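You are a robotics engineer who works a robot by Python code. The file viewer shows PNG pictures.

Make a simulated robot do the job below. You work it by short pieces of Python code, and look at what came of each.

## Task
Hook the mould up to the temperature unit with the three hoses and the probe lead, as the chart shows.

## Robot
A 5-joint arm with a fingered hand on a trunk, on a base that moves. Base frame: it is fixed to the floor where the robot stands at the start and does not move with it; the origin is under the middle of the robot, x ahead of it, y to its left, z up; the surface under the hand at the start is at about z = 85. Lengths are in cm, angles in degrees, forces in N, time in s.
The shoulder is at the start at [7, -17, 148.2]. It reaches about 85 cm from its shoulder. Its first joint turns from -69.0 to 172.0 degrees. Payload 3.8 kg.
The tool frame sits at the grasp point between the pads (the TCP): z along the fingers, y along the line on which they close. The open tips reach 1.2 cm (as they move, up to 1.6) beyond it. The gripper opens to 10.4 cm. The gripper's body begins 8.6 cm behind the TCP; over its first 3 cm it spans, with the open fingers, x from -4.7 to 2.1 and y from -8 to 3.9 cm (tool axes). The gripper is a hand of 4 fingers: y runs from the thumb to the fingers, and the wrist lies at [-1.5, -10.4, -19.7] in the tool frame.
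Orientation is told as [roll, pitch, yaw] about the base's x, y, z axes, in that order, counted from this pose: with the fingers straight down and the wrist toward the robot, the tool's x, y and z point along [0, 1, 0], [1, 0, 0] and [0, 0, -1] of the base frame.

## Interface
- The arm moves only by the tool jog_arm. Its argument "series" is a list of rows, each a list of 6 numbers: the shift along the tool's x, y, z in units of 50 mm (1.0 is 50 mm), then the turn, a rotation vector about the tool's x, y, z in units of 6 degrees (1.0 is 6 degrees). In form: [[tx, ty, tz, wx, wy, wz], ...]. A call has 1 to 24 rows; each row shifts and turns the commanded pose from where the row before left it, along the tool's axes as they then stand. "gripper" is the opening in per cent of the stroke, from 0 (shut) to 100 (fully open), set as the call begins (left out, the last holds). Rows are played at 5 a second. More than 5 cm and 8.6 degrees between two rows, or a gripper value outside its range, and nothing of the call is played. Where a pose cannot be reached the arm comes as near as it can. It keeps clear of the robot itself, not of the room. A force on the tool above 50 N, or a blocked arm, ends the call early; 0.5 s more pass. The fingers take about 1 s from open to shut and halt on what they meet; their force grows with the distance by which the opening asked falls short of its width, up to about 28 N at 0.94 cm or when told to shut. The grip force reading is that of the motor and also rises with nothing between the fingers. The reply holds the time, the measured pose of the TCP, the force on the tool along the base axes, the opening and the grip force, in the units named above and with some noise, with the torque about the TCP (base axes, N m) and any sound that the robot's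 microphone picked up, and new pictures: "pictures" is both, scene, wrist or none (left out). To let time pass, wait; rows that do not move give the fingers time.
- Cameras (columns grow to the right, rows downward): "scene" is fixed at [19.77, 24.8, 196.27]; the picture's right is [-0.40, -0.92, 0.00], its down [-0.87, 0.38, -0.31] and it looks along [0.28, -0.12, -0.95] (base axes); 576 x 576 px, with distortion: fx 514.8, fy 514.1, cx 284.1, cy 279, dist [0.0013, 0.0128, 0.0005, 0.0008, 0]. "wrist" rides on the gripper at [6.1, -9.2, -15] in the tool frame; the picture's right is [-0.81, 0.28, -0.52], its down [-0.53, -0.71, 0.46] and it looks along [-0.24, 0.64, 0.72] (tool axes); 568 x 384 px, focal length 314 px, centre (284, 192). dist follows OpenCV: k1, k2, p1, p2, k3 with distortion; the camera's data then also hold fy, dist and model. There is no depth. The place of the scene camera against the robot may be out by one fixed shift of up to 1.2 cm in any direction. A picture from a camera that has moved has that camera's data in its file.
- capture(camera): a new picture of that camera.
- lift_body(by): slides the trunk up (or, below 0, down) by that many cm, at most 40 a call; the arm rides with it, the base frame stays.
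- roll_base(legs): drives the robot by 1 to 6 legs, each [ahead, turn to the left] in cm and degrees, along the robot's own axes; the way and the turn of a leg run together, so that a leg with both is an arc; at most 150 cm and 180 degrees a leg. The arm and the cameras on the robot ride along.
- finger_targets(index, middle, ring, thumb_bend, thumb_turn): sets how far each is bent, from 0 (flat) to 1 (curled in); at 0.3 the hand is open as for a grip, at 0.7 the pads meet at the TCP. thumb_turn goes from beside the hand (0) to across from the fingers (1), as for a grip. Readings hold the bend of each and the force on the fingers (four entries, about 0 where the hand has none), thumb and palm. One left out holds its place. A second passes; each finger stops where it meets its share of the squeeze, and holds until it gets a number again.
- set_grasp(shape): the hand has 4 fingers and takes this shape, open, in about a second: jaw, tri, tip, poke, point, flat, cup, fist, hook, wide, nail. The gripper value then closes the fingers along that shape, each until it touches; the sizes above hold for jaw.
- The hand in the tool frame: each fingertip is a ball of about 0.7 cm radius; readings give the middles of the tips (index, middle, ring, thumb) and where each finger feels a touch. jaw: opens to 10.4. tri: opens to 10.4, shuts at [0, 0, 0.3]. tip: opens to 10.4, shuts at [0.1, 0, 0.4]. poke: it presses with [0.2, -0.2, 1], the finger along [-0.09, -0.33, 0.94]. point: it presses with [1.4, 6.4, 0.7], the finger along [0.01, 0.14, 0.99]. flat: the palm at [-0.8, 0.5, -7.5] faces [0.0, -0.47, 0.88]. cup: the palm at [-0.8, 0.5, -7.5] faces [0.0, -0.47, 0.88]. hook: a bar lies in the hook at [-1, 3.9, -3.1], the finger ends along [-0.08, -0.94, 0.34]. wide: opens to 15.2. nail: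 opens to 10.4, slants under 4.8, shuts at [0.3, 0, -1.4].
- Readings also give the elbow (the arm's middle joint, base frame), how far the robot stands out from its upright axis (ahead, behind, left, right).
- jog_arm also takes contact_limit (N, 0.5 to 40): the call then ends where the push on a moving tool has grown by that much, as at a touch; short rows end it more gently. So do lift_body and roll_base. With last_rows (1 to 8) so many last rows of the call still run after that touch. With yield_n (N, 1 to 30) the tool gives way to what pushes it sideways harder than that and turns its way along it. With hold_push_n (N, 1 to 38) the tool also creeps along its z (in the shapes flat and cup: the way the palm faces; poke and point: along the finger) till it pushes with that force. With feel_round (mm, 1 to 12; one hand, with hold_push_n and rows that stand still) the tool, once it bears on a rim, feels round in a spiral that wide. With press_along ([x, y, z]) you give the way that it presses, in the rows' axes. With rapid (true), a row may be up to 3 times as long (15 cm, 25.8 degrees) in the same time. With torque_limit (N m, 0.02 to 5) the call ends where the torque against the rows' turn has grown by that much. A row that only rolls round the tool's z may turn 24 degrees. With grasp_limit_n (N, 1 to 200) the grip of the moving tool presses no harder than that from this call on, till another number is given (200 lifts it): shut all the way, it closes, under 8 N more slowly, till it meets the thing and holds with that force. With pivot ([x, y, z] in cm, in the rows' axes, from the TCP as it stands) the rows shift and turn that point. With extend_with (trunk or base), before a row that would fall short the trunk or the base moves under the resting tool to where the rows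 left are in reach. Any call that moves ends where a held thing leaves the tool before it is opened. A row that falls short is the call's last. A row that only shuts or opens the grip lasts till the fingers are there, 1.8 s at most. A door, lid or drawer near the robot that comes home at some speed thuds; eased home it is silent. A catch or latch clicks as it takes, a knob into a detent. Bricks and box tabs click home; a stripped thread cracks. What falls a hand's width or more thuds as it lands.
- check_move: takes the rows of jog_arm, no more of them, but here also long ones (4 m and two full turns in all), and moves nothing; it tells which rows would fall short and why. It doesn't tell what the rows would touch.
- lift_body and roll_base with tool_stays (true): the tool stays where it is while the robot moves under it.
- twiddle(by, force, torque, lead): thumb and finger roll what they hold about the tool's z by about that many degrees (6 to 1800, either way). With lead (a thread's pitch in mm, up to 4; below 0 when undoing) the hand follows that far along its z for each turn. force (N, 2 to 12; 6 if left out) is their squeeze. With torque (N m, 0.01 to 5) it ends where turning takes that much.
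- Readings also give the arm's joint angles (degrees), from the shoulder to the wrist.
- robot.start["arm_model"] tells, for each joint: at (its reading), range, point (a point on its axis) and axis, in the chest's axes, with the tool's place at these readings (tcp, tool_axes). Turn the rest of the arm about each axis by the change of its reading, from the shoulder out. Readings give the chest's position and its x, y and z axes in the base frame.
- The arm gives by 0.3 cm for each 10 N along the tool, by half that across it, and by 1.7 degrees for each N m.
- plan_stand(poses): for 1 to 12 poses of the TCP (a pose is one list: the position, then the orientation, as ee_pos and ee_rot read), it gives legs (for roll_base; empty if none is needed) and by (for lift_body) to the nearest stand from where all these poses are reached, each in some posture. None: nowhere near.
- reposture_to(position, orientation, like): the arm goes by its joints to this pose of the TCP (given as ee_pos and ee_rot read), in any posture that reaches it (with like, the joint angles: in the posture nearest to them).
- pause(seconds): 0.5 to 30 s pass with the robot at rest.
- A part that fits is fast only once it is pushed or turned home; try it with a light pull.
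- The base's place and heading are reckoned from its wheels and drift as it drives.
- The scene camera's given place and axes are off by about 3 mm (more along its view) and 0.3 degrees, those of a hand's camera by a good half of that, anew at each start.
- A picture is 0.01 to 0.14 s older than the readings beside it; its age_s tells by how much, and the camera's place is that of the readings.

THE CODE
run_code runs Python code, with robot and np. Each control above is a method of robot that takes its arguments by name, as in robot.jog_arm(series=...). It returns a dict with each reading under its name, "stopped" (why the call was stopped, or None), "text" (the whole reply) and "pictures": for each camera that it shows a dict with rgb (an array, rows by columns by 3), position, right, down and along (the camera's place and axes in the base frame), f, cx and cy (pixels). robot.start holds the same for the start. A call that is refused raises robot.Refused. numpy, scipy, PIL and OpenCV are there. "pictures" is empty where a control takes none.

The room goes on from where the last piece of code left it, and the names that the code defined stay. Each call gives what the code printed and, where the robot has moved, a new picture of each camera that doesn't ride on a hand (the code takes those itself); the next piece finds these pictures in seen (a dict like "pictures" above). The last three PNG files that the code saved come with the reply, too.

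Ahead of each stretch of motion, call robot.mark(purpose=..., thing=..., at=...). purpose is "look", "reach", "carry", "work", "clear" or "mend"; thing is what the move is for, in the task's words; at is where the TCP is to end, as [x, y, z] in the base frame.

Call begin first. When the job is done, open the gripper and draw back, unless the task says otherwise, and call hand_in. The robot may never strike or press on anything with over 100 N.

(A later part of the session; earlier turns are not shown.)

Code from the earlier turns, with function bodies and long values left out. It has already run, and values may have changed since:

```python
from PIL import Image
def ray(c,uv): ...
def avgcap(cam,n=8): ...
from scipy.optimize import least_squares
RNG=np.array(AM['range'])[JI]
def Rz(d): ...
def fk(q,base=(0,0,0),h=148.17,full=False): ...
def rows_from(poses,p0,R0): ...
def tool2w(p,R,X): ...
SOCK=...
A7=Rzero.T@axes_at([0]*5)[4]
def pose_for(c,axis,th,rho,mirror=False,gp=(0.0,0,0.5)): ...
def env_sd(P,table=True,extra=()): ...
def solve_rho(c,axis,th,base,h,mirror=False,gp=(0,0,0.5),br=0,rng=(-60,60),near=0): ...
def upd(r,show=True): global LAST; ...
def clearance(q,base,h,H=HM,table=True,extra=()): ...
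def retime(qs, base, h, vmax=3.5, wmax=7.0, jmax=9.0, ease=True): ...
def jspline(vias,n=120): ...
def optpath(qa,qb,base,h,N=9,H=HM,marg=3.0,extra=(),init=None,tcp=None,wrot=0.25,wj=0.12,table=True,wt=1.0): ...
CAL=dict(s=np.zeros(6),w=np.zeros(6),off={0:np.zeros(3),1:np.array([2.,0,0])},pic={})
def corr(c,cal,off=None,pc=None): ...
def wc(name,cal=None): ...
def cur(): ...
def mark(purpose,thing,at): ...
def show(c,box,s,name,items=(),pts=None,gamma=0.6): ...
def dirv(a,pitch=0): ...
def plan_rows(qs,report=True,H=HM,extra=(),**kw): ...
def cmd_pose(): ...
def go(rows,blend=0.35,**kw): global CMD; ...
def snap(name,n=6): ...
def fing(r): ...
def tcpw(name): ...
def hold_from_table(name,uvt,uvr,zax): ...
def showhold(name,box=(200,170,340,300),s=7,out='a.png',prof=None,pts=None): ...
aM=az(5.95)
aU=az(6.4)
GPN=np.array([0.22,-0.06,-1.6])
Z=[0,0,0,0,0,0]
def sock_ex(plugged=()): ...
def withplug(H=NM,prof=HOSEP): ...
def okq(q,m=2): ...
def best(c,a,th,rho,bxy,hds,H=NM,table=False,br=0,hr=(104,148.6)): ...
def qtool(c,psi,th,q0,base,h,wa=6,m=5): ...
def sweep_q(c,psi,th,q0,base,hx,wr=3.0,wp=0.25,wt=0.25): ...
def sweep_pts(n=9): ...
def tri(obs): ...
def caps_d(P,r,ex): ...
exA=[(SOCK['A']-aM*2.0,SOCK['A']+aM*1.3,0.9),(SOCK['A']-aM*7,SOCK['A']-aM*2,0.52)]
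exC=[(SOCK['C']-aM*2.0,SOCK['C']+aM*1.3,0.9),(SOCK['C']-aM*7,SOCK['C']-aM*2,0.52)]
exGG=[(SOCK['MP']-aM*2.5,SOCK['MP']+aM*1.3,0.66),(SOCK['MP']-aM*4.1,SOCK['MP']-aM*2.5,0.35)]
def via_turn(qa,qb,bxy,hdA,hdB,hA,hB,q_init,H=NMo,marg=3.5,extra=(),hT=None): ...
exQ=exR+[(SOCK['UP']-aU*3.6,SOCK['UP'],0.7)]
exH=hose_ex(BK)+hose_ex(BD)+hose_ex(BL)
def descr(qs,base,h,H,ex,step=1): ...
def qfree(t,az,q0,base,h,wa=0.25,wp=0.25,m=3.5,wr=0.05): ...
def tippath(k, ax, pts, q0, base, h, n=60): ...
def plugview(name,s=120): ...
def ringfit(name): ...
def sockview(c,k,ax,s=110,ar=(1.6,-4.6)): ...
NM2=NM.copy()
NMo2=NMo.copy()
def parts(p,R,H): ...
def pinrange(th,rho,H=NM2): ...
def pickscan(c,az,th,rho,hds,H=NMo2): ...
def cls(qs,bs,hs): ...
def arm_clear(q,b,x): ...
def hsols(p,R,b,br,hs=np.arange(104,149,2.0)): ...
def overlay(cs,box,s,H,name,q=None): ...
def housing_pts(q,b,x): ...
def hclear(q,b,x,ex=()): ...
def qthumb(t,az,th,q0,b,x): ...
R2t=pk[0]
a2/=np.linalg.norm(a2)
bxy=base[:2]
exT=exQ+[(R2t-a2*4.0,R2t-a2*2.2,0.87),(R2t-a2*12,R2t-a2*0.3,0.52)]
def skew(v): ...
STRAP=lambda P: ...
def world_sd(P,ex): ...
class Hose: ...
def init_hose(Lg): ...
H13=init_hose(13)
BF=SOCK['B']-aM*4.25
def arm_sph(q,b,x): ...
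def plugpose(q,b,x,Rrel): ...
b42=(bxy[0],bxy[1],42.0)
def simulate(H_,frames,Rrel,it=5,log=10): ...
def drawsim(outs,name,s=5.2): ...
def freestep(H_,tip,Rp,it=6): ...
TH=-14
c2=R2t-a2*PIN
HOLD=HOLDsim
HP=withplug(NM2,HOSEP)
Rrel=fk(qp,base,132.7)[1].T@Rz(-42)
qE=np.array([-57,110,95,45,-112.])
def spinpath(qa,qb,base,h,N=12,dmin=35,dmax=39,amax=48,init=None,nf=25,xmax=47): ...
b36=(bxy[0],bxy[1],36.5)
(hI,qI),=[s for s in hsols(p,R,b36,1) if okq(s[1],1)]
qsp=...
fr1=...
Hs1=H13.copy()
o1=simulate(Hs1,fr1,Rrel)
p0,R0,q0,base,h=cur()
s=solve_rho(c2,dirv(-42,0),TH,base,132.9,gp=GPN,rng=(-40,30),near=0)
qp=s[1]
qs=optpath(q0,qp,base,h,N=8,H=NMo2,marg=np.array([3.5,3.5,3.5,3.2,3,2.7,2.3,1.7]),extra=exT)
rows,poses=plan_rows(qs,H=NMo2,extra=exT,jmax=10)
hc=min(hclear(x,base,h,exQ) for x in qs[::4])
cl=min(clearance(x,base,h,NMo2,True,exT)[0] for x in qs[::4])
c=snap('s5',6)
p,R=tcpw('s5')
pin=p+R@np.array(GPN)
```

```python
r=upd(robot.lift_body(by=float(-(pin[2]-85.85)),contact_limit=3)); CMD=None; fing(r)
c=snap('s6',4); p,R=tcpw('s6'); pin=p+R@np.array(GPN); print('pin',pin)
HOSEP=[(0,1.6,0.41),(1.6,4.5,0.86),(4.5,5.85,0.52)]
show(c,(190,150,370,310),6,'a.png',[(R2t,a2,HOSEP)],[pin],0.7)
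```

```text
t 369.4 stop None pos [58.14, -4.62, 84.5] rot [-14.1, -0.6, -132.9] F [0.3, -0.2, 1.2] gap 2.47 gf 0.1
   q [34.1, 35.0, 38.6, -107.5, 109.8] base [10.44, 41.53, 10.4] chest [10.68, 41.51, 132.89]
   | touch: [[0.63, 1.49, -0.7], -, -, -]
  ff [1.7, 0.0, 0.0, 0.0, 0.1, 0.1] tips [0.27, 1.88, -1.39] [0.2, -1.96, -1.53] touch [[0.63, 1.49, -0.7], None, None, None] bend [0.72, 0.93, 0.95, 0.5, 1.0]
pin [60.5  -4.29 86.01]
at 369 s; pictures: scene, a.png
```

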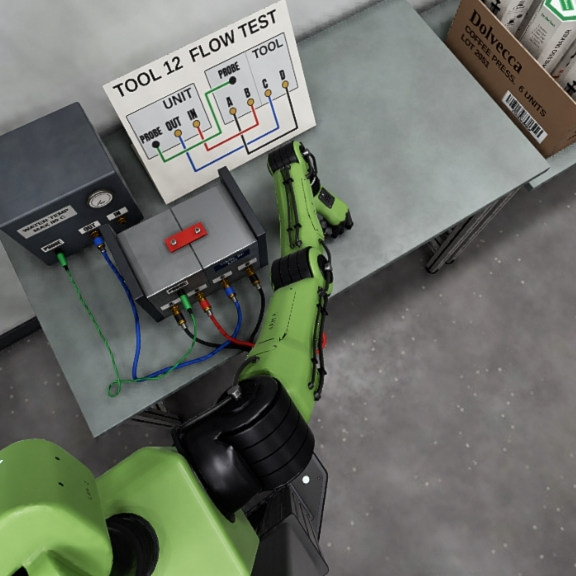

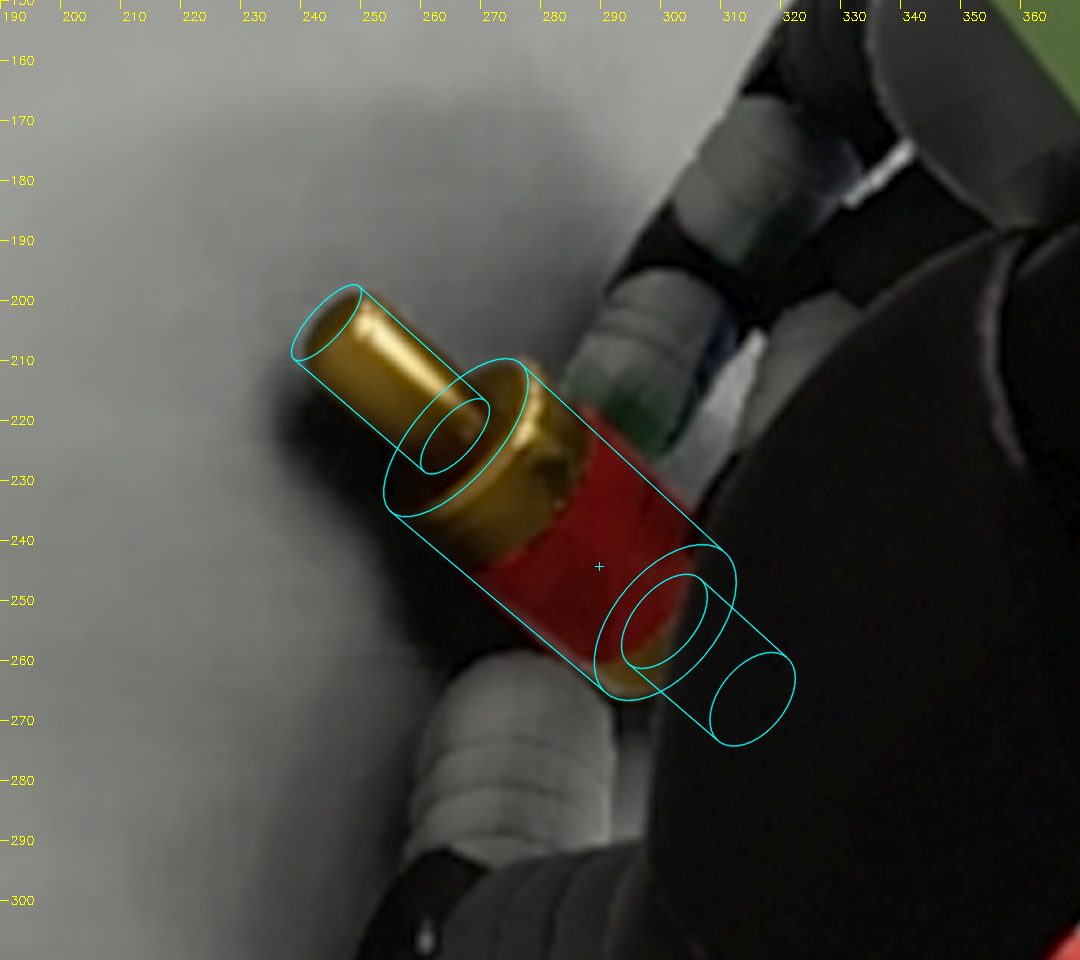

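```python
r=upd(robot.jog_arm(series=[Z],gripper=0,grasp_limit_n=6,hold_push_n=3)); fing(r)
r=upd(robot.jog_arm(series=[Z,Z],grasp_limit_n=28)); fing(r); CMD=None
c=snap('s7',10); p,R=tcpw('s7'); pin=p+R@np.array(GPN); print('pin',pin)
show(c,(220,180,340,290),9,'a.png',[(R2t,a2,HOSEP)],[pin],0.55)
```

```text
t 370.6 stop None pos [58.1, -4.45, 84.4] rot [-14.1, -0.6, -132.9] F [-1.2, -0.9, 2.8] gap 1.43 gf 5.2
   q [34.0, 34.9, 38.8, -107.6, 109.9] base [10.44, 41.53, 10.4] chest [10.64, 41.52, 132.89]
   | touch: [[0.49, 0.99, -1.04], -, -, [0.34, -0.88, -1.47]]
   | joints allow a turn about the tool's z of: [0.0, 0.0]
  ff [7.2, 0.0, 0.1, 0.0, 4.2, 0.0] tips [0.38, 1.28, -1.4] [0.31, -1.52, -1.45] touch [[0.49, 0.99, -1.04], None, None, [0.34, -0.88, -1.47]] bend [0.74, 0.96, 0.98, 0.5, 1.0]
t 371.6 stop None pos [58.14, -4.44, 84.38] rot [-14.1, -0.6, -132.8] F [1.1, -0.3, 3.4] gap 1.22 gf 22.4
   q [34.0, 34.9, 38.8, -107.6, 109.9] base [10.44, 41.53, 10.4] chest [10.68, 41.51, 132.89]
   | mean force: [-0.39, -0.51, 2.27]
   | touch: [[0.36, 0.91, -1.32], -, -, [0.26, -0.87, -1.51]]
   | joints allow a turn about the tool's z of: [0.0, 0.0]
  ff [18.2, 0.0, 0.0, 0.0, 15.3, 0.0] tips [0.33, 1.27, -1.45] [0.24, -1.43, -1.52] touch [[0.36, 0.91, -1.32], None, None, [0.26, -0.87, -1.51]] bend [0.74, 1.0, 1.0, 0.5, 1.0]
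pin [60.45 -4.18 85.91]
at 372 s; pictures: scene, a.png
```

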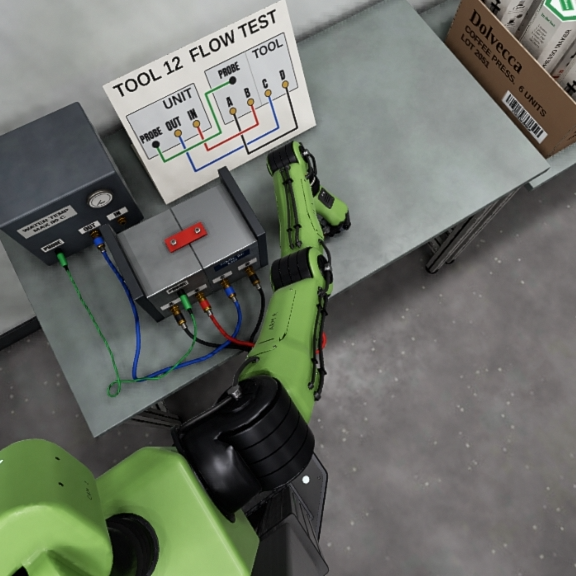

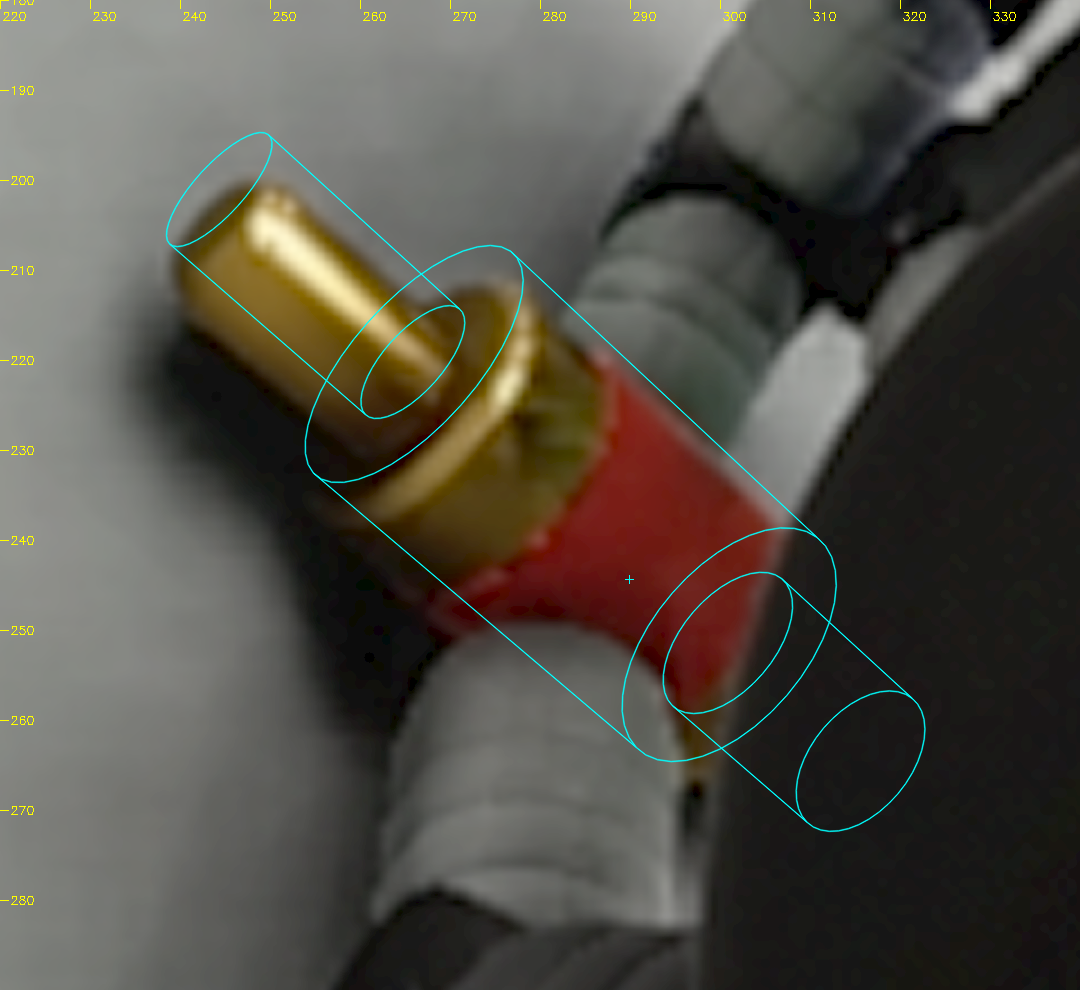

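```python
HOLD=hold_from_table('s7',(244.3,205.3),(301.5,254),85.9); print(HOLD)
def tool_cam(name):
    c=wc(name); p,R=tcpw(name); return c,p,R
def fit_hold(name,sil,ring,tip=None,wz=6,prior=None):
    # sil: (u,v,r) outline points; ring: (u,v,station,r) points on the near side of a ring; tip: centre of the nose's end
    c,p,R=tool_cam(name); o=R.T@(c['position']-p); pr=np.array([0.28,-0.03,-1.62]) if prior is None else np.array(prior)
    rv_=lambda uv:(lambda v:v/np.linalg.norm(v,axis=1)[:,None])(ray(c,uv)@R)
    def model(x):
        ax=np.array([np.cos(x[0])*np.cos(x[1]),np.sin(x[1]),np.sin(x[0])*np.cos(x[1])]); n=np.array([-np.sin(x[0]),0,np.cos(x[0])]); cc=pr+np.array([0,x[3],0])+n*x[4]; return cc+ax*x[2],ax
    def res(x):
        t,ax=model(x); out=[x[3]*wz*0.03,x[4]*wz*0.03]
        for v,(u_,v_,r_) in zip(rv_([s[:2] for s in sil]),sil):
            n=np.cross(v,ax); n/=np.linalg.norm(n); out.append(abs((o-t)@n)-r_)
        for v,(u_,v_,st,r_) in zip(rv_([s[:2] for s in ring]),ring):
            w=o-t; vp=v-ax*(v@ax); wp=w-ax*(w@ax); A_=vp@vp; B_=vp@wp; lam=(-B_-np.sqrt(max(B_*B_-A_*(wp@wp-r_*r_),1e-4)))/A_; out.append(-(w+lam*v)@ax-st)
        if tip is not None: out+=list(np.cross(t-o,rv_([tip])[0]))
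        return np.array(out)
    a0=HOLD['ax']; s=least_squares(res,[np.arctan2(a0[2],a0[0]),np.arcsin(a0[1]),3.4,0,0]); t,ax=model(s.x)
    print('theta %.1f yaw %.1f station %.2f dy %.2f dn %.2f'%(*np.degrees(s.x[:2]),*s.x[2:]),'res',s.fun[2:].round(2)); return dict(tip=t,ax=ax)
Hf=fit_hold('s7',[(253,202.3,.41),(264,212.3,.41),(242,215,.41),(252,223.5,.41),(288,219,.88),(305,236,.88),(262,243,.86),(269,250,.88)],[(287.8,222,2.43,.87),(285.5,232,2.43,.87),(279.5,239.5,2.43,.87),(273,244,2.43,.87),(296.5,260,4.03,.87)],(244.3,205.3)); print(Hf)
p,R=tcpw('s7'); show(wc('s7'),(220,180,340,290),9,'a.png',[(p+R@Hf['tip'],R@Hf['ax'],[(0,1.6,0.41),(1.6,2.43,0.86),(2.43,4.03,0.87),(4.03,4.6,0.86)])],None,0.55)
```

```text
{'tip': array([ 3.61, -0.06, -2.44]), 'ax': array([ 0.97, -0.01, -0.24])}
theta -13.7 yaw -0.2 station 3.50 dy -0.01 dn 0.03 res [ 0.   -0.01  0.02  0.03  0.08  0.01  0.03  0.06  0.01 -0.01 -0.03 -0.05  0.01 -0.01 -0.06  0.05]
{'tip': array([ 3.69, -0.06, -2.42]), 'ax': array([ 0.97, -0.  , -0.24])}
at 372 s; pictures: a.png
```

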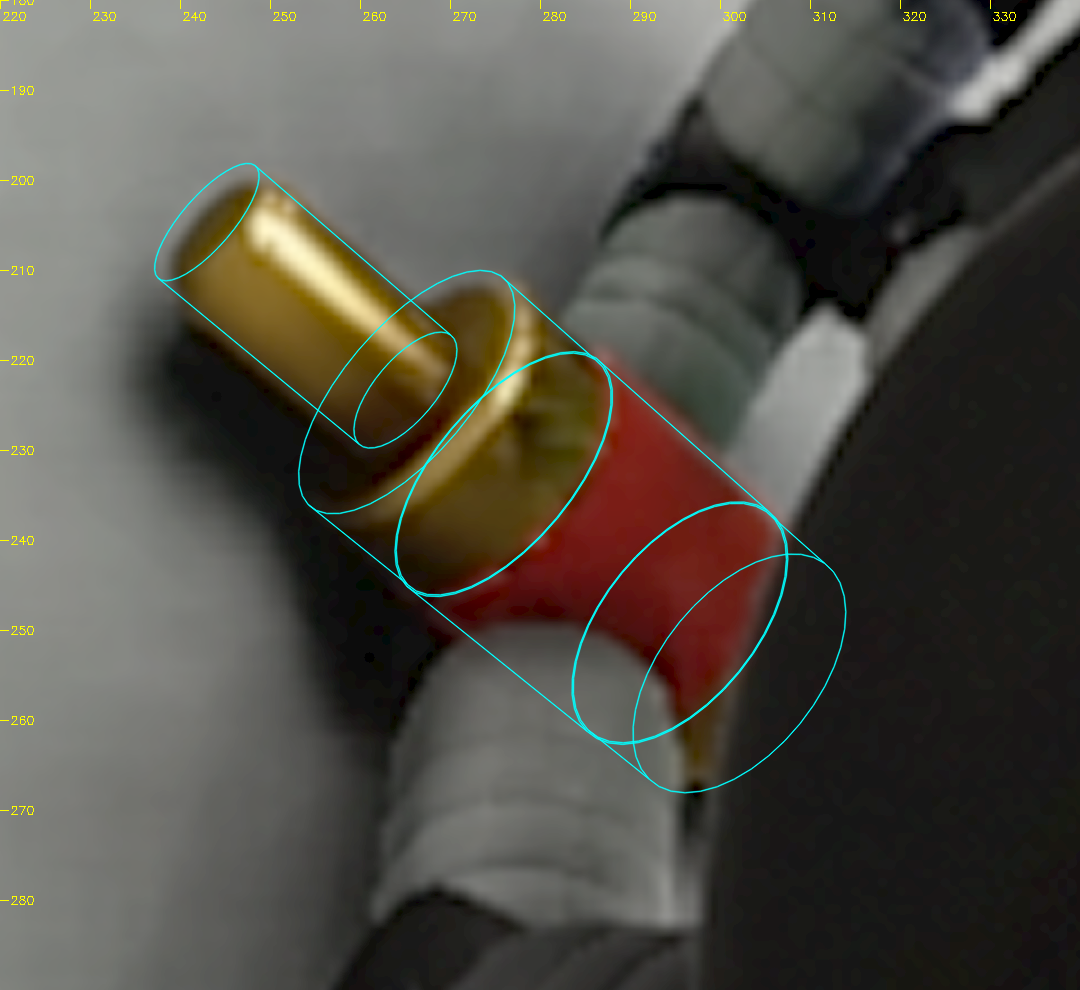

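```python
HOLD=Hf; HP=withplug(NM2,HOSEP); p0,R0,q0,base,h=cur(); qp=q0.copy()
def spinpath(qa,qb,base,h,N=12,dmin=35,dmax=38.5,amax=48,init=None,nf=25,xmax=48,zmin=100.5):
    Hs=HP[::3]; Q=jspline(init,N+2)[1:-1]; lo=np.tile(RNG[:,0]+5,N); hi=np.tile(RNG[:,1]-5,N)
    def res(x):
        QQ=np.vstack([qa,x.reshape(N,5),qb]); F=[fk(q,base,h,True) for q in QQ]; P=np.array([f[0] for f in F]); Rm=np.array([f[1] for f in F])
        out=[np.diff(P,axis=0).ravel()*0.5,np.diff(QQ,axis=0).ravel()*0.15,np.diff(QQ,2,axis=0).ravel()*0.2,np.diff(P,2,axis=0).ravel()*0.8]
        ax=(Rm@HOLD['ax'])[1:-1]; fe=(P+Rm@HOLD['tip'])[1:-1]-ax*5.85; d=np.linalg.norm(fe-BF,axis=1); out.append(np.maximum(d-dmax,0)*2)
        wq=np.clip(np.minimum(np.arange(1,N+1),np.arange(N,0,-1))/3.5,0,1)**2
        out.append(np.maximum(dmin-d,0)*1.2*wq); out.append(np.maximum(-ax[:,2]-0.1,0)*12); out.append(np.maximum(zmin-fe[:,2],0)*1.5)
        ang=np.degrees(np.arccos(np.clip(-(Rm@A7)[1:-1,2],-1,1))); out.append(np.maximum(ang-amax,0)*0.2*wq)
        out.append(np.maximum(fe[:,0]-4*ax[:,0]-xmax-3,0)*0.8*wq)
        pts=np.vstack([tool2w(f[0],f[1],Hs[:,:3]) for f in F[1:-1]]); out.append(4*np.maximum(4.5-(env_sd(pts).reshape(N,-1)-Hs[:,3]).min(1),0))
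        ap=np.vstack([[f[2][2],(f[2][2]+f[2][3])/2,f[2][3]] for f in F[1:-1]]); out.append(4*np.maximum(9-env_sd(ap),0))
        return np.concatenate(out)
    s=least_squares(res,np.clip(Q.ravel(),lo+0.1,hi-0.1),bounds=(lo,hi),max_nfev=nf)
    return jspline(np.vstack([qa,s.x.reshape(N,5),qb]))
qsp=spinpath(qp,qI,base,148.5,init=np.vstack([qp,qsp[10:-10:10],qI]))
for x in qsp[::10].tolist()+[qsp[-1]]:
    p,R=fk(np.array(x),base,148.5); fe=p+R@(HOLD['tip']-HOLD['ax']*5.85); print(np.round(x),fe.round(0),'d %.0f'%np.linalg.norm(fe-BF),'ax',(R@HOLD['ax']).round(2),'u',(R@A7).round(2),np.round(clearance(np.array(x),base,148.5,HP),1))
Rrel=fk(qp,base,h)[1].T@Rz(-42)
fr1=[(qp,base,x) for x in np.linspace(h,148.5,25)]+[(x,base,148.5) for x in jspline(qsp[::4].tolist()+[qsp[-1]],130)]+[(qI,(bxy[0],bxy[1],x),148.5) for x in np.linspace(base[2],36.5,45)]
Hs1=H13.copy(); o1=simulate(Hs1,fr1,Rrel); drawsim([o1[i] for i in (70,95,115,128,140,154,177,199)],'a.png')
```

```text
[  34.   35.   39. -108.  110.] [ 59.  -3. 102.] d 34 ax [ 0.75 -0.67 -0.01] u [-0.55 -0.32 -0.77] [12.8 15.6]
[  20.   37.   59. -103.   94.] [ 57.  -5. 101.] d 36 ax [ 0.95 -0.3  -0.  ] u [-0.36 -0.52 -0.78] [12.4 13.9]
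[  5.  40.  76. -93.  78.] [ 56.  -7. 100.] d 37 ax [ 0.98  0.18 -0.03] u [-0.1  -0.65 -0.75] [ 9.6 12.2]
[-11.  45.  90. -79.  62.] [ 54.  -8. 100.] d 38 ax [ 0.75  0.65 -0.15] u [ 0.18 -0.67 -0.72] [ 6.  11.8]
[-25.  51.  98. -64.  44.] [ 52.  -8. 100.] d 38 ax [ 0.27  0.91 -0.31] u [ 0.41 -0.57 -0.71] [ 9.3 14.5]
[-38.  58. 102. -49.  23.] [ 50.  -8. 100.] d 37 ax [-0.33  0.84 -0.44] u [ 0.53 -0.41 -0.74] [12.  18.2]
[-49.  65. 103. -36.  -1.] [ 49.  -7. 100.] d 37 ax [-0.79  0.43 -0.44] u [ 0.54 -0.26 -0.8 ] [12.3 21.5]
[-57.  72. 101. -24. -26.] [ 49.  -6. 100.] d 36 ax [-0.94 -0.14 -0.32] u [ 0.51 -0.11 -0.85] [11.7 23.8]
[-60.  77.  96. -10. -51.] [ 50.  -6. 100.] d 35 ax [-0.75 -0.63 -0.21] u [ 0.48  0.03 -0.88] [11.6 25.4]
[-61.  81.  89.   6. -75.] [ 52.  -4. 101.] d 34 ax [-0.34 -0.93 -0.16] u [ 0.47  0.19 -0.86] [12.7 26.8]
[-61.  88.  83.  25. -95.] [ 55.  -1. 105.] d 34 ax [ 0.18 -0.97 -0.15] u [ 0.4   0.4  -0.83] [13.4 27.9]
[ -58.  103.   78.   46. -110.] [ 59.   5. 114.] d 35 ax [ 0.69 -0.71 -0.12] u [ 0.22  0.61 -0.76] [11.5 29.1]
[ -52.  122.   76.   61. -119.] [ 64.  13. 125.] d 41 ax [ 0.96 -0.28 -0.01] u [-0.02  0.64 -0.77] [17.9 35.2]
0 [  34.   35.   39. -108.  110.] hd11 h133 F 0.05 N M(tool) mNm [ 1.  1. -0.] hand 3.2 self 0 twist 3
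10 [  34.   35.   39. -108.  110.] hd11 h139 F 0.33 N M(tool) mNm [ 3. 16. -3.] hand 3.6 self 0 twist -11
20 [  34.   35.   39. -108.  110.] hd11 h146 F 0.33 N M(tool) mNm [ 4. 22. -2.] hand 3.8 self 0 twist -0
30 [  27.   36.   48. -106.  103.] hd11 h148 F 0.33 N M(tool) mNm [ 5. 22.  4.] hand 3.9 self 0 twist 13
40 [  14.   38.   66. -100.   88.] hd11 h148 F 0.35 N M(tool) mNm [ 7. 23. 16.] hand 4.0 self 0 twist 23
50 [ -0.  42.  81. -89.  74.] hd11 h148 F 0.39 N M(tool) mNm [10. 25. 29.] hand 3.8 self 0 twist 34
60 [-14.  46.  92. -76.  58.] hd11 h148 F 0.45 N M(tool) mNm [12. 29. 40.] hand 3.4 self 0 twist 46
70 [-27.  52.  99. -61.  41.] hd11 h148 F 0.53 N M(tool) mNm [11. 36. 43.] hand 3.0 self 0 twist 64
80 [-39.  59. 102. -48.  21.] hd11 h148 F 0.61 N M(tool) mNm [ 4. 50. 31.] hand 2.9 self 0 twist 111
90 [-49.  65. 103. -36.  -0.] hd11 h148 F 0.49 N M(tool) mNm [-19.  46. -19.] hand 3.3 self 0 twist 232
100 [-56.  72. 102. -25. -24.] hd11 h148 F 0.31 N M(tool) mNm [-26.  25. -22.] hand 3.4 self 0 twist 275
110 [-60.  76.  97. -13. -47.] hd11 h148 F 0.23 N M(tool) mNm [-28.  15. -16.] hand 3.3 self 0 twist 291
120 [-61.  80.  91.   2. -69.] hd11 h148 F 0.27 N M(tool) mNm [-30.  14. -19.] hand 3.2 self 0 twist 292
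130 [-61.  85.  84.  19. -89.] hd11 h148 F 0.70 N M(tool) mNm [-36.  18. -36.] hand 3.1 self 0 twist 297
140 [ -59.   96.   80.   38. -105.] hd11 h148 F 0.59 N M(tool) mNm [-32.  24. -24.] hand 3.5 self 0 twist 277
150 [ -55.  113.   77.   56. -116.] hd11 h148 F 0.88 N M(tool) mNm [-33.  25. -37.] hand 3.3 self 0 twist 344
160 [ -52.  122.   76.   61. -119.] hd14 h148 F 0.70 N M(tool) mNm [-27.  22. -31.] hand 3.3 self 0 twist 372
170 [ -52.  122.   76.   61. -119.] hd20 h148 F 0.72 N M(tool) mNm [-26.  17. -33.] hand 3.2 self 0 twist 371
180 [ -52.  122.   76.   61. -119.] hd26 h148 F 0.76 N M(tool) mNm [-27.  14. -34.] hand 3.1 self 0 twist 386
190 [ -52.  122.   76.   61. -119.] hd31 h148 F 0.80 N M(tool) mNm [-28.  12. -35.] hand 3.0 self 0 twist 415
199 [ -52.  122.   76.   61. -119.] hd36 h148 F 0.85 N M(tool) mNm [-30.  10. -35.] hand 3.0 self 0 twist 451
at 372 s; pictures: a.png
```

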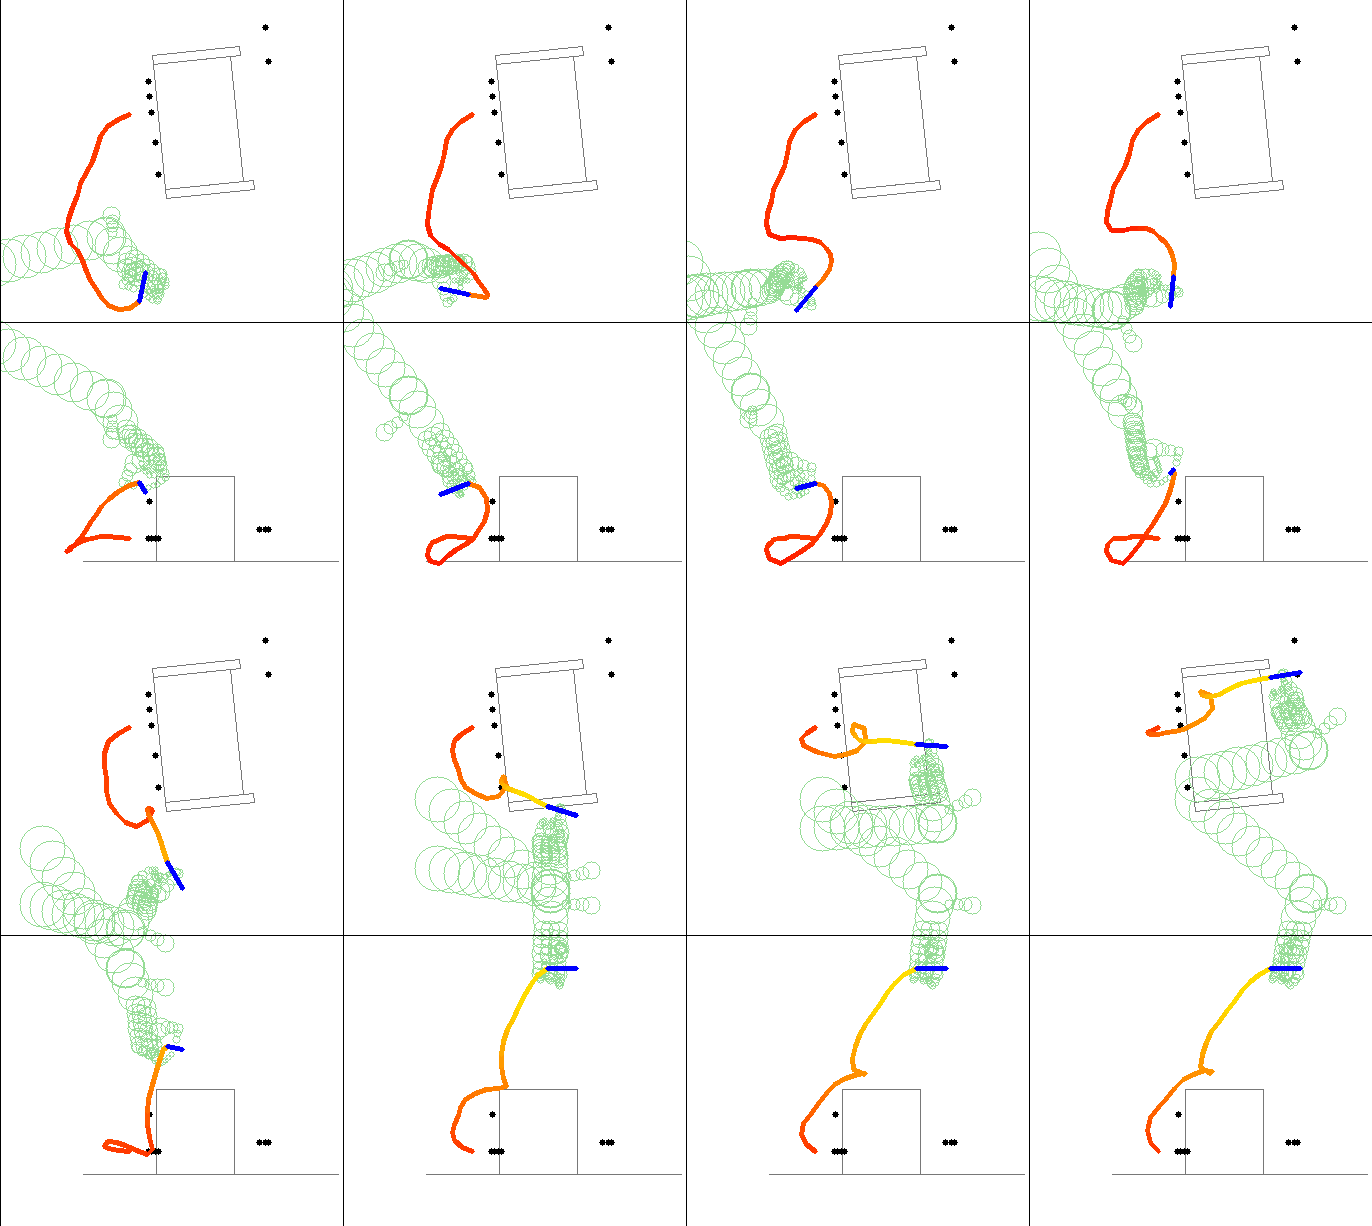

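```python
mark('carry','red hose, free plug to IN',fk(qI,b36,hI)[0])
r=upd(robot.lift_body(by=float(148.5-h))); CMD=None; fing(r)
PROF=[(0,1.6,0.41),(1.6,2.43,0.86),(2.43,4.03,0.87),(4.03,4.6,0.86)]
c=snap('t0',3); showhold('t0',(220,180,340,290),6,'a.png',PROF)
p0,R0,q0,base,h=cur(); qs=qsp+np.linspace(1,0,len(qsp))[:,None]**4*(q0-qsp[0])
QSP=retime(qs,base,h,vmax=3.0,wmax=7.8,jmax=10); print(len(QSP),h)
rows=rows_from([fk(x,base,h) for x in QSP[:22]],*cmd_pose()); print(np.abs(rows).max(0)); print(robot.check_move(series=rows)['text'][:200]); print(QSP[21])
```

```text
t 374.0 stop None pos [58.18, -4.52, 99.9] rot [-14.3, -0.8, -132.9] F [0.3, 1.0, -0.5] gap 1.15 gf 12.7
   q [33.9, 35.0, 39.3, -108.1, 109.8] base [10.44, 41.53, 10.4] chest [10.83, 41.19, 148.04]
   | touch: [[0.44, 0.77, -1.41], -, -, [0.35, -0.9, -1.55]]
  ff [11.2, 0.1, 0.0, 0.0, 11.2, 0.0] tips [0.38, 1.32, -1.41] [0.26, -1.37, -1.53] touch [[0.44, 0.77, -1.41], None, None, [0.35, -0.9, -1.55]] bend [0.74, 1.0, 1.0, 0.5, 1.0]
52 148.04
[0.11 0.12 0.06 0.43 0.56 1.25]
every row is in reach
fingertips at the last pose, as now bent (base frame): [[48.2, -6.2, 98.1], [47.4, -4.1, 102.6], [48.1, -4.7, 104.1], [46.0, -7.2, 99.2]]
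[-41.97  60.66 102.58 -44.4   15.1 ]
at 374 s; pictures: scene, a.png
```

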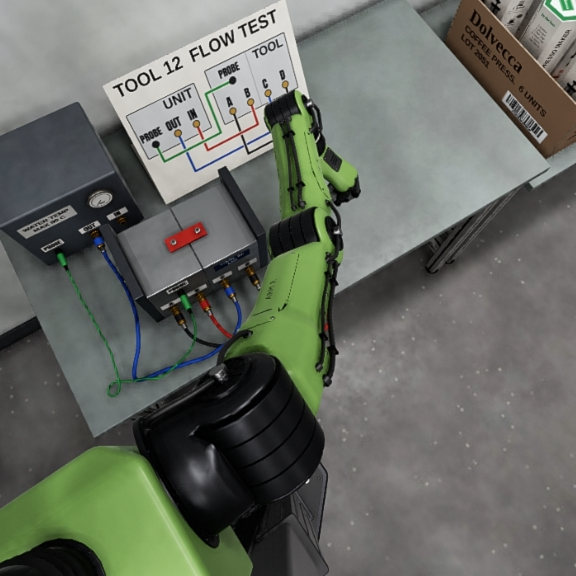

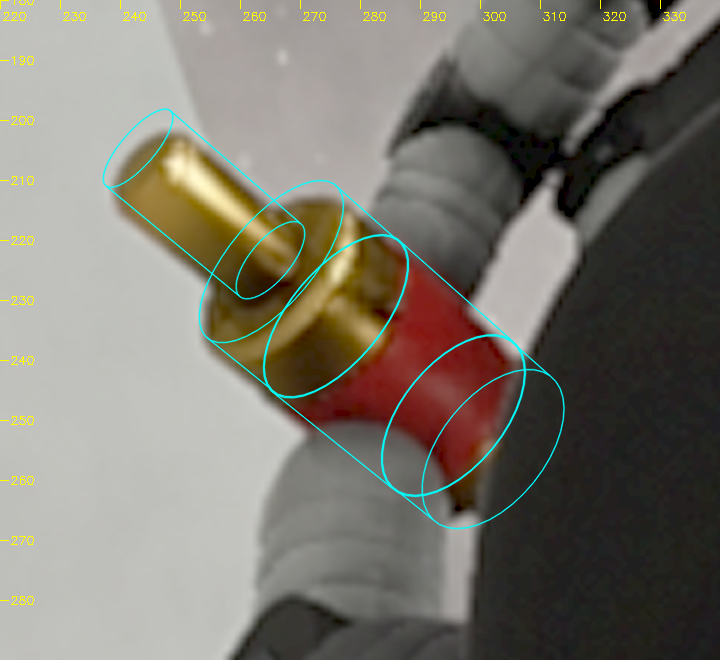

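```python
r=go(rows[:18]); fing(r); print(QSP[17])
c=snap('t1',3); showhold('t1',(220,180,340,290),6,'a.png',PROF); Image.fromarray(c['rgb']).save('b.png')
```

```text
t 378.0 stop None pos [49.47, -7.64, 97.84] rot [-36.4, 8.1, -3.5] F [0.6, 0.1, -0.5] gap 1.18 gf 12.9
   q [-32.0, 54.8, 100.2, -55.8, 34.8] base [10.44, 41.53, 10.4] chest [10.8, 41.34, 148.21]
   | touch: [[0.27, 0.88, -1.44], -, -, [0.24, -0.92, -1.47]]
   | joints allow a turn about the tool's z of: [0.0, 0.0]
   meas-cmd [ 0.07 -0.1   0.01] [-0.33  0.34  0.04]
  ff [12.1, 0.0, 0.0, 0.1, 12.1, 0.1] tips [0.31, 1.14, -1.37] [0.39, -1.33, -1.48] touch [[0.27, 0.88, -1.44], None, None, [0.24, -0.92, -1.47]] bend [0.74, 1.0, 1.0, 0.5, 1.0]
[-31.74  54.47 100.49 -56.57  34.34]
at 378 s; pictures: scene, a.png, b.png
```

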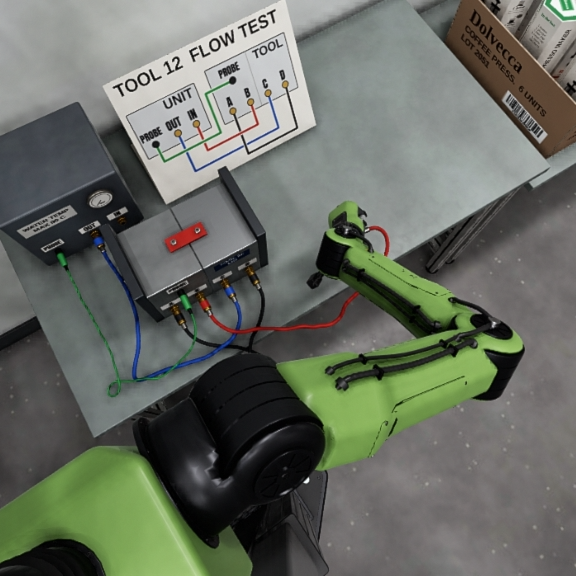

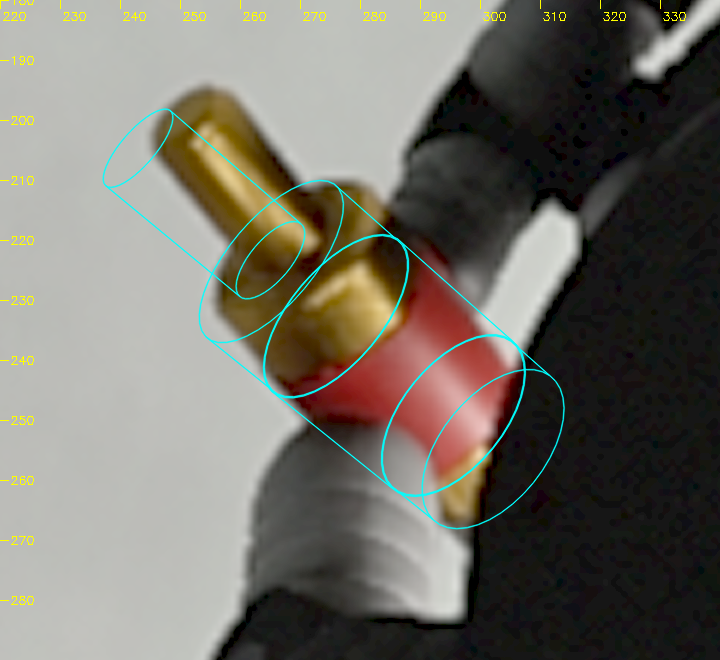

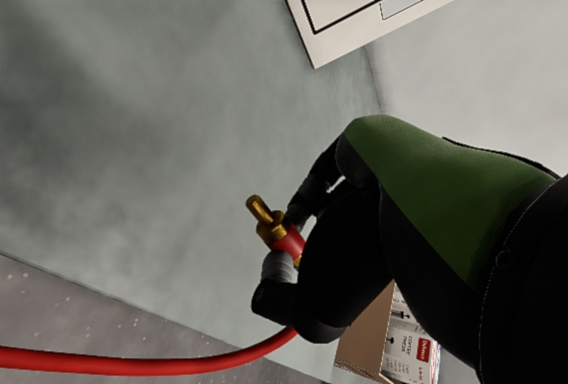

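```python
H1=fit_hold('t1',[(260,198.5,.41),(268,209.5,.41),(246.5,207,.41),(254.5,218,.41),(293.5,224,.88),(305,241,.88),(260,236,.86),(270,249,.88)],[(288,226,2.43,.87),(286.5,234,2.43,.87),(280,239,2.43,.87),(272,241.5,2.43,.87),(296,257,4.03,.87)],(252,200.5))
p,R=tcpw('t1'); show(wc('t1'),(220,180,340,290),8,'a.png',[(p+R@H1['tip'],R@H1['ax'],PROF)],None,0.55)
```

```text
theta -24.9 yaw 1.0 station 3.43 dy 0.19 dn 0.35 res [-0.01 -0.04 -0.02  0.03  0.07 -0.01 -0.02  0.03 -0.11  0.06  0.01 -0.08  0.03  0.   -0.09  0.07]
at 378 s; pictures: a.png
```

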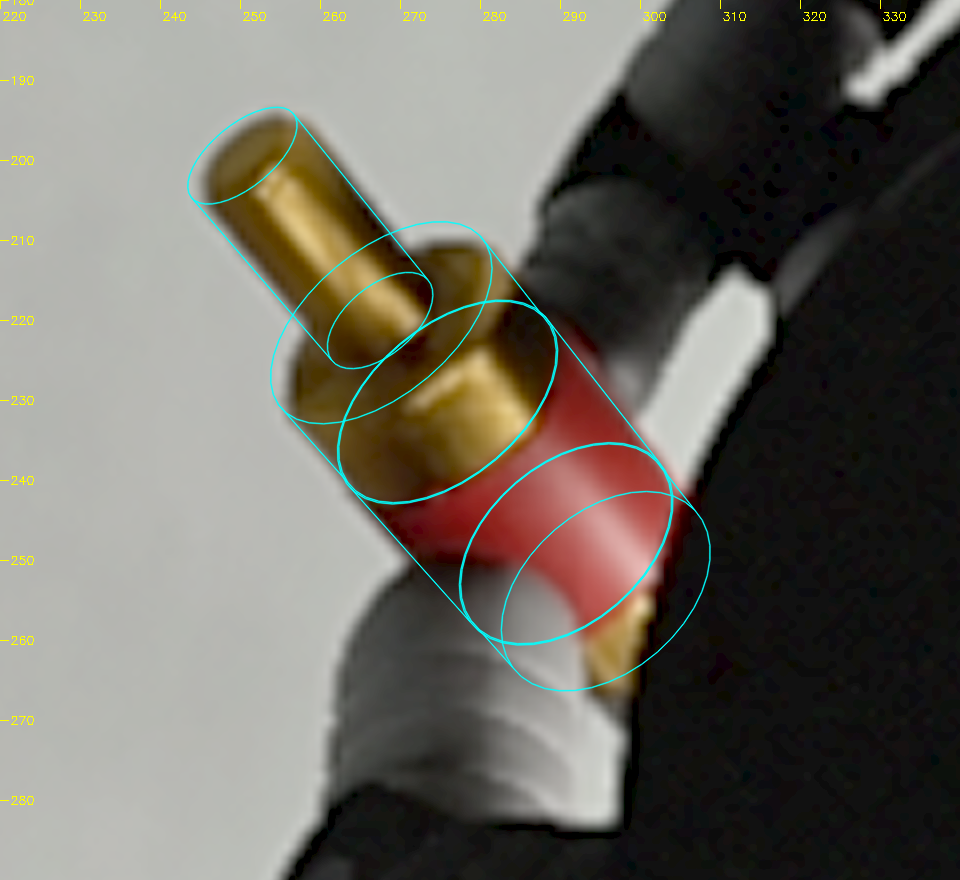

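```python
r=go([Z,Z,Z],gripper=0,grasp_limit_n=30); fing(r)
c=snap('t2',3); p,R=tcpw('t2'); show(wc('t2'),(220,180,340,290),6,'a.png',[(p+R@H1['tip'],R@H1['ax'],PROF)],None,0.55)
```

```text
t 378.8 stop None pos [49.42, -7.69, 97.92] rot [-36.6, 8.0, -3.4] F [-0.1, 0.5, -0.6] gap 1.18 gf 12.8
   q [-32.1, 54.9, 100.2, -55.8, 35.0] base [10.44, 41.53, 10.4] chest [10.83, 41.35, 148.22]
   | mean force: [0.19, 0.3, -0.51]
   | touch: [[0.27, 0.79, -1.38], -, -, [0.29, -0.81, -1.52]]
   | joints allow a turn about the tool's z of: [0.0, 0.0]
   meas-cmd [-0.01 -0.12  0.09] [-0.35  0.    0.01]
  ff [12.1, 0.1, 0.1, 0.0, 12.1, 0.0] tips [0.31, 1.14, -1.37] [0.39, -1.33, -1.48] touch [[0.27, 0.79, -1.38], None, None, [0.29, -0.81, -1.52]] bend [0.74, 1.0, 1.0, 0.5, 1.0]
at 379 s; pictures: scene, a.png
```

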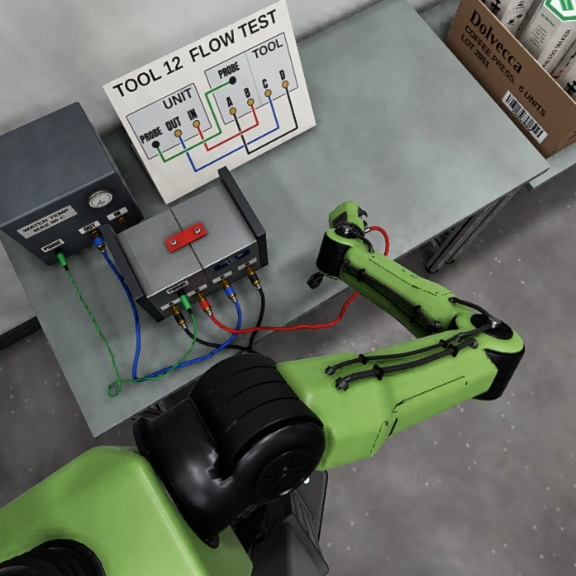

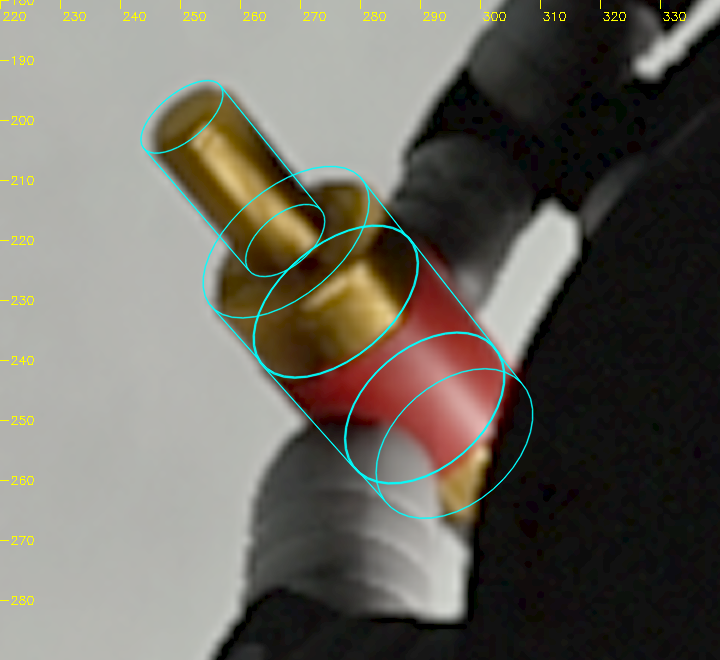

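```python
import linecache
ks=[k for k in linecache.cache if not k.startswith('/')]; print(len(ks),ks[:3],ks[-3:])
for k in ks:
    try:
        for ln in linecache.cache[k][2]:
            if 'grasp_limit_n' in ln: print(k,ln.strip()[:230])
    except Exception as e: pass
```

```text
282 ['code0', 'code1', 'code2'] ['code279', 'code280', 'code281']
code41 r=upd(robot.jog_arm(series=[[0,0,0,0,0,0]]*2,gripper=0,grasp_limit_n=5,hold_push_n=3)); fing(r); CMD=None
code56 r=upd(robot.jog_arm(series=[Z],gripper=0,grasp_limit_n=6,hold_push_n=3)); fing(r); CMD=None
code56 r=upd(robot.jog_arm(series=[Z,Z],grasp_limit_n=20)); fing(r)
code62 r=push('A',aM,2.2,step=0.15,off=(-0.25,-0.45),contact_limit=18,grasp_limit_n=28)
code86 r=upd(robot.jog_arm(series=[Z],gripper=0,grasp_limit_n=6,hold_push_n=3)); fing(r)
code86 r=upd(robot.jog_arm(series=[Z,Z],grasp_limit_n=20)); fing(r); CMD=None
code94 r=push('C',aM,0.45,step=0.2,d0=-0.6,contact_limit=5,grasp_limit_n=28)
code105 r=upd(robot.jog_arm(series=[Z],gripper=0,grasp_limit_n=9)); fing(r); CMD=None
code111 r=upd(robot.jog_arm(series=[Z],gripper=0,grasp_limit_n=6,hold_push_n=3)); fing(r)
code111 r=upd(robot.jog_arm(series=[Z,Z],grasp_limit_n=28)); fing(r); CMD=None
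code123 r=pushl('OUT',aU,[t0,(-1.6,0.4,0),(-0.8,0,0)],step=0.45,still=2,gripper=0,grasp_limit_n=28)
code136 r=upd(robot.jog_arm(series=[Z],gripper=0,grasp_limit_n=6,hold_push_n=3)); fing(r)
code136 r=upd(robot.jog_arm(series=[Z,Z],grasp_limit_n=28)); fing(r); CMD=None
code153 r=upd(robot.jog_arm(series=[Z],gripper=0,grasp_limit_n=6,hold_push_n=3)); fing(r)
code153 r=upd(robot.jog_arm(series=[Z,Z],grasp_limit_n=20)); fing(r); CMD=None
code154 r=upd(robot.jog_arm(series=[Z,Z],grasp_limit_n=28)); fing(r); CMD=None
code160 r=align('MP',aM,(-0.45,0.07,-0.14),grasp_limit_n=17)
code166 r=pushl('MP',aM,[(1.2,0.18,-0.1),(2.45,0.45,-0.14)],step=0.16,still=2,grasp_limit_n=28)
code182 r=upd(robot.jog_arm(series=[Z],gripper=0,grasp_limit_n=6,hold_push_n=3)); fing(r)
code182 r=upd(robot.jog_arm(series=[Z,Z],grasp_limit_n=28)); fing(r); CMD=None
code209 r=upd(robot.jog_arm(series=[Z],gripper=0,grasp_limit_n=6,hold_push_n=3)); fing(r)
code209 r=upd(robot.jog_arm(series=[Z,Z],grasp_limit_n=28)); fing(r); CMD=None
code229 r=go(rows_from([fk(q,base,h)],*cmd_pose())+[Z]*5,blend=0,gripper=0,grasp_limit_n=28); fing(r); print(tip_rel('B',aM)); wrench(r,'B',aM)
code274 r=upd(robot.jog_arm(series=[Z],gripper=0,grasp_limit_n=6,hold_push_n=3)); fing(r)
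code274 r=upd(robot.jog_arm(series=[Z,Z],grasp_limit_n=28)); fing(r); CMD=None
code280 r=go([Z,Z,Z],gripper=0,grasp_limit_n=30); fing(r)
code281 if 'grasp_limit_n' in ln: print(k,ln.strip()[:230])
at 379 s; pictures: none, as the robot has not moved
```

```python
import inspect
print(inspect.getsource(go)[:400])
p0,R0,q0,base,h=cur(); print(p0,q0,base,h,CMD is not None)
print(np.array(QSP[16:]).round(1))
c=snap('r_mid'); cs=corr(avgcap('scene',6),CAL['s'])
Image.fromarray(c['rgb'].astype(np.uint8)).resize((1136,768),Image.LANCZOS).save('a.png')
Image.fromarray(cs['rgb'].astype(np.uint8)).resize((1152,1152),Image.LANCZOS).save('b.png')
print(HOLD,H1)
```

```text
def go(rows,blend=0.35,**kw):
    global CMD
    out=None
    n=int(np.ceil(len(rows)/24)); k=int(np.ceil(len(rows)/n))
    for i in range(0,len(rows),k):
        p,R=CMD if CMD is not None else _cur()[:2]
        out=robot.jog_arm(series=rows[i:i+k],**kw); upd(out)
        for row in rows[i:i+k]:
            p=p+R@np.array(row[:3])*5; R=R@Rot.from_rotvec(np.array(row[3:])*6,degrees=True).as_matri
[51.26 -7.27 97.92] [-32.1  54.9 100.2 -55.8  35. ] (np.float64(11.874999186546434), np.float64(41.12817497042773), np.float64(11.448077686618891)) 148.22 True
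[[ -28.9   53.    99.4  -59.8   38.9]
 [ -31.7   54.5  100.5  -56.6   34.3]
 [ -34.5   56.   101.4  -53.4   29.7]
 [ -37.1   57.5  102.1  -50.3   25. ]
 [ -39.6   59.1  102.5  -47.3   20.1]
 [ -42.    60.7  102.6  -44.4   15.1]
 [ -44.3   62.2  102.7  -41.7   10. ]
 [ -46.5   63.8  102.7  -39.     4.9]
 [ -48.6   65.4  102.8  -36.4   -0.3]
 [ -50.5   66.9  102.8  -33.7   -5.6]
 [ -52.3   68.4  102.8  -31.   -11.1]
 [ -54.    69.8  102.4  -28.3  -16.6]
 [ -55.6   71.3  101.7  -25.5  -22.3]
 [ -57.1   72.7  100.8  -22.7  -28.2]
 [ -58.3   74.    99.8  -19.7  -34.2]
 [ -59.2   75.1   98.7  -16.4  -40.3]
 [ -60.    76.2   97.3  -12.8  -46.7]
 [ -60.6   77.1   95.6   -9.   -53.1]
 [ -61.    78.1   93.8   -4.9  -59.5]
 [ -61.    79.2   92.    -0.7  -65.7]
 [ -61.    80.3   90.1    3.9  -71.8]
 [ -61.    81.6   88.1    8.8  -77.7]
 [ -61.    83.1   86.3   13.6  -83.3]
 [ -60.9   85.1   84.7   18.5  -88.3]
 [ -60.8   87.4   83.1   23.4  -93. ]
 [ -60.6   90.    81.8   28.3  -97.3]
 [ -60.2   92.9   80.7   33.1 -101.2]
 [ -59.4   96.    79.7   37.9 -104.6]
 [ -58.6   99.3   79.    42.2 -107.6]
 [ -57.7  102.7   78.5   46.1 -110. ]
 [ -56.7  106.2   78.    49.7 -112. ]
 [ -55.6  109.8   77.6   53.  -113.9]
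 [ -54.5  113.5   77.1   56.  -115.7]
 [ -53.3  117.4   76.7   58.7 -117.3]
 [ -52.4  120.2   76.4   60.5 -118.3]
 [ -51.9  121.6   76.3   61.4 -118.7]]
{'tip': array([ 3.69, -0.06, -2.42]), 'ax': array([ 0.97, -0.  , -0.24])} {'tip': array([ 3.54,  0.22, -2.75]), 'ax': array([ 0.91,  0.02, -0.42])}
at 379 s; pictures: a.png, b.png
```

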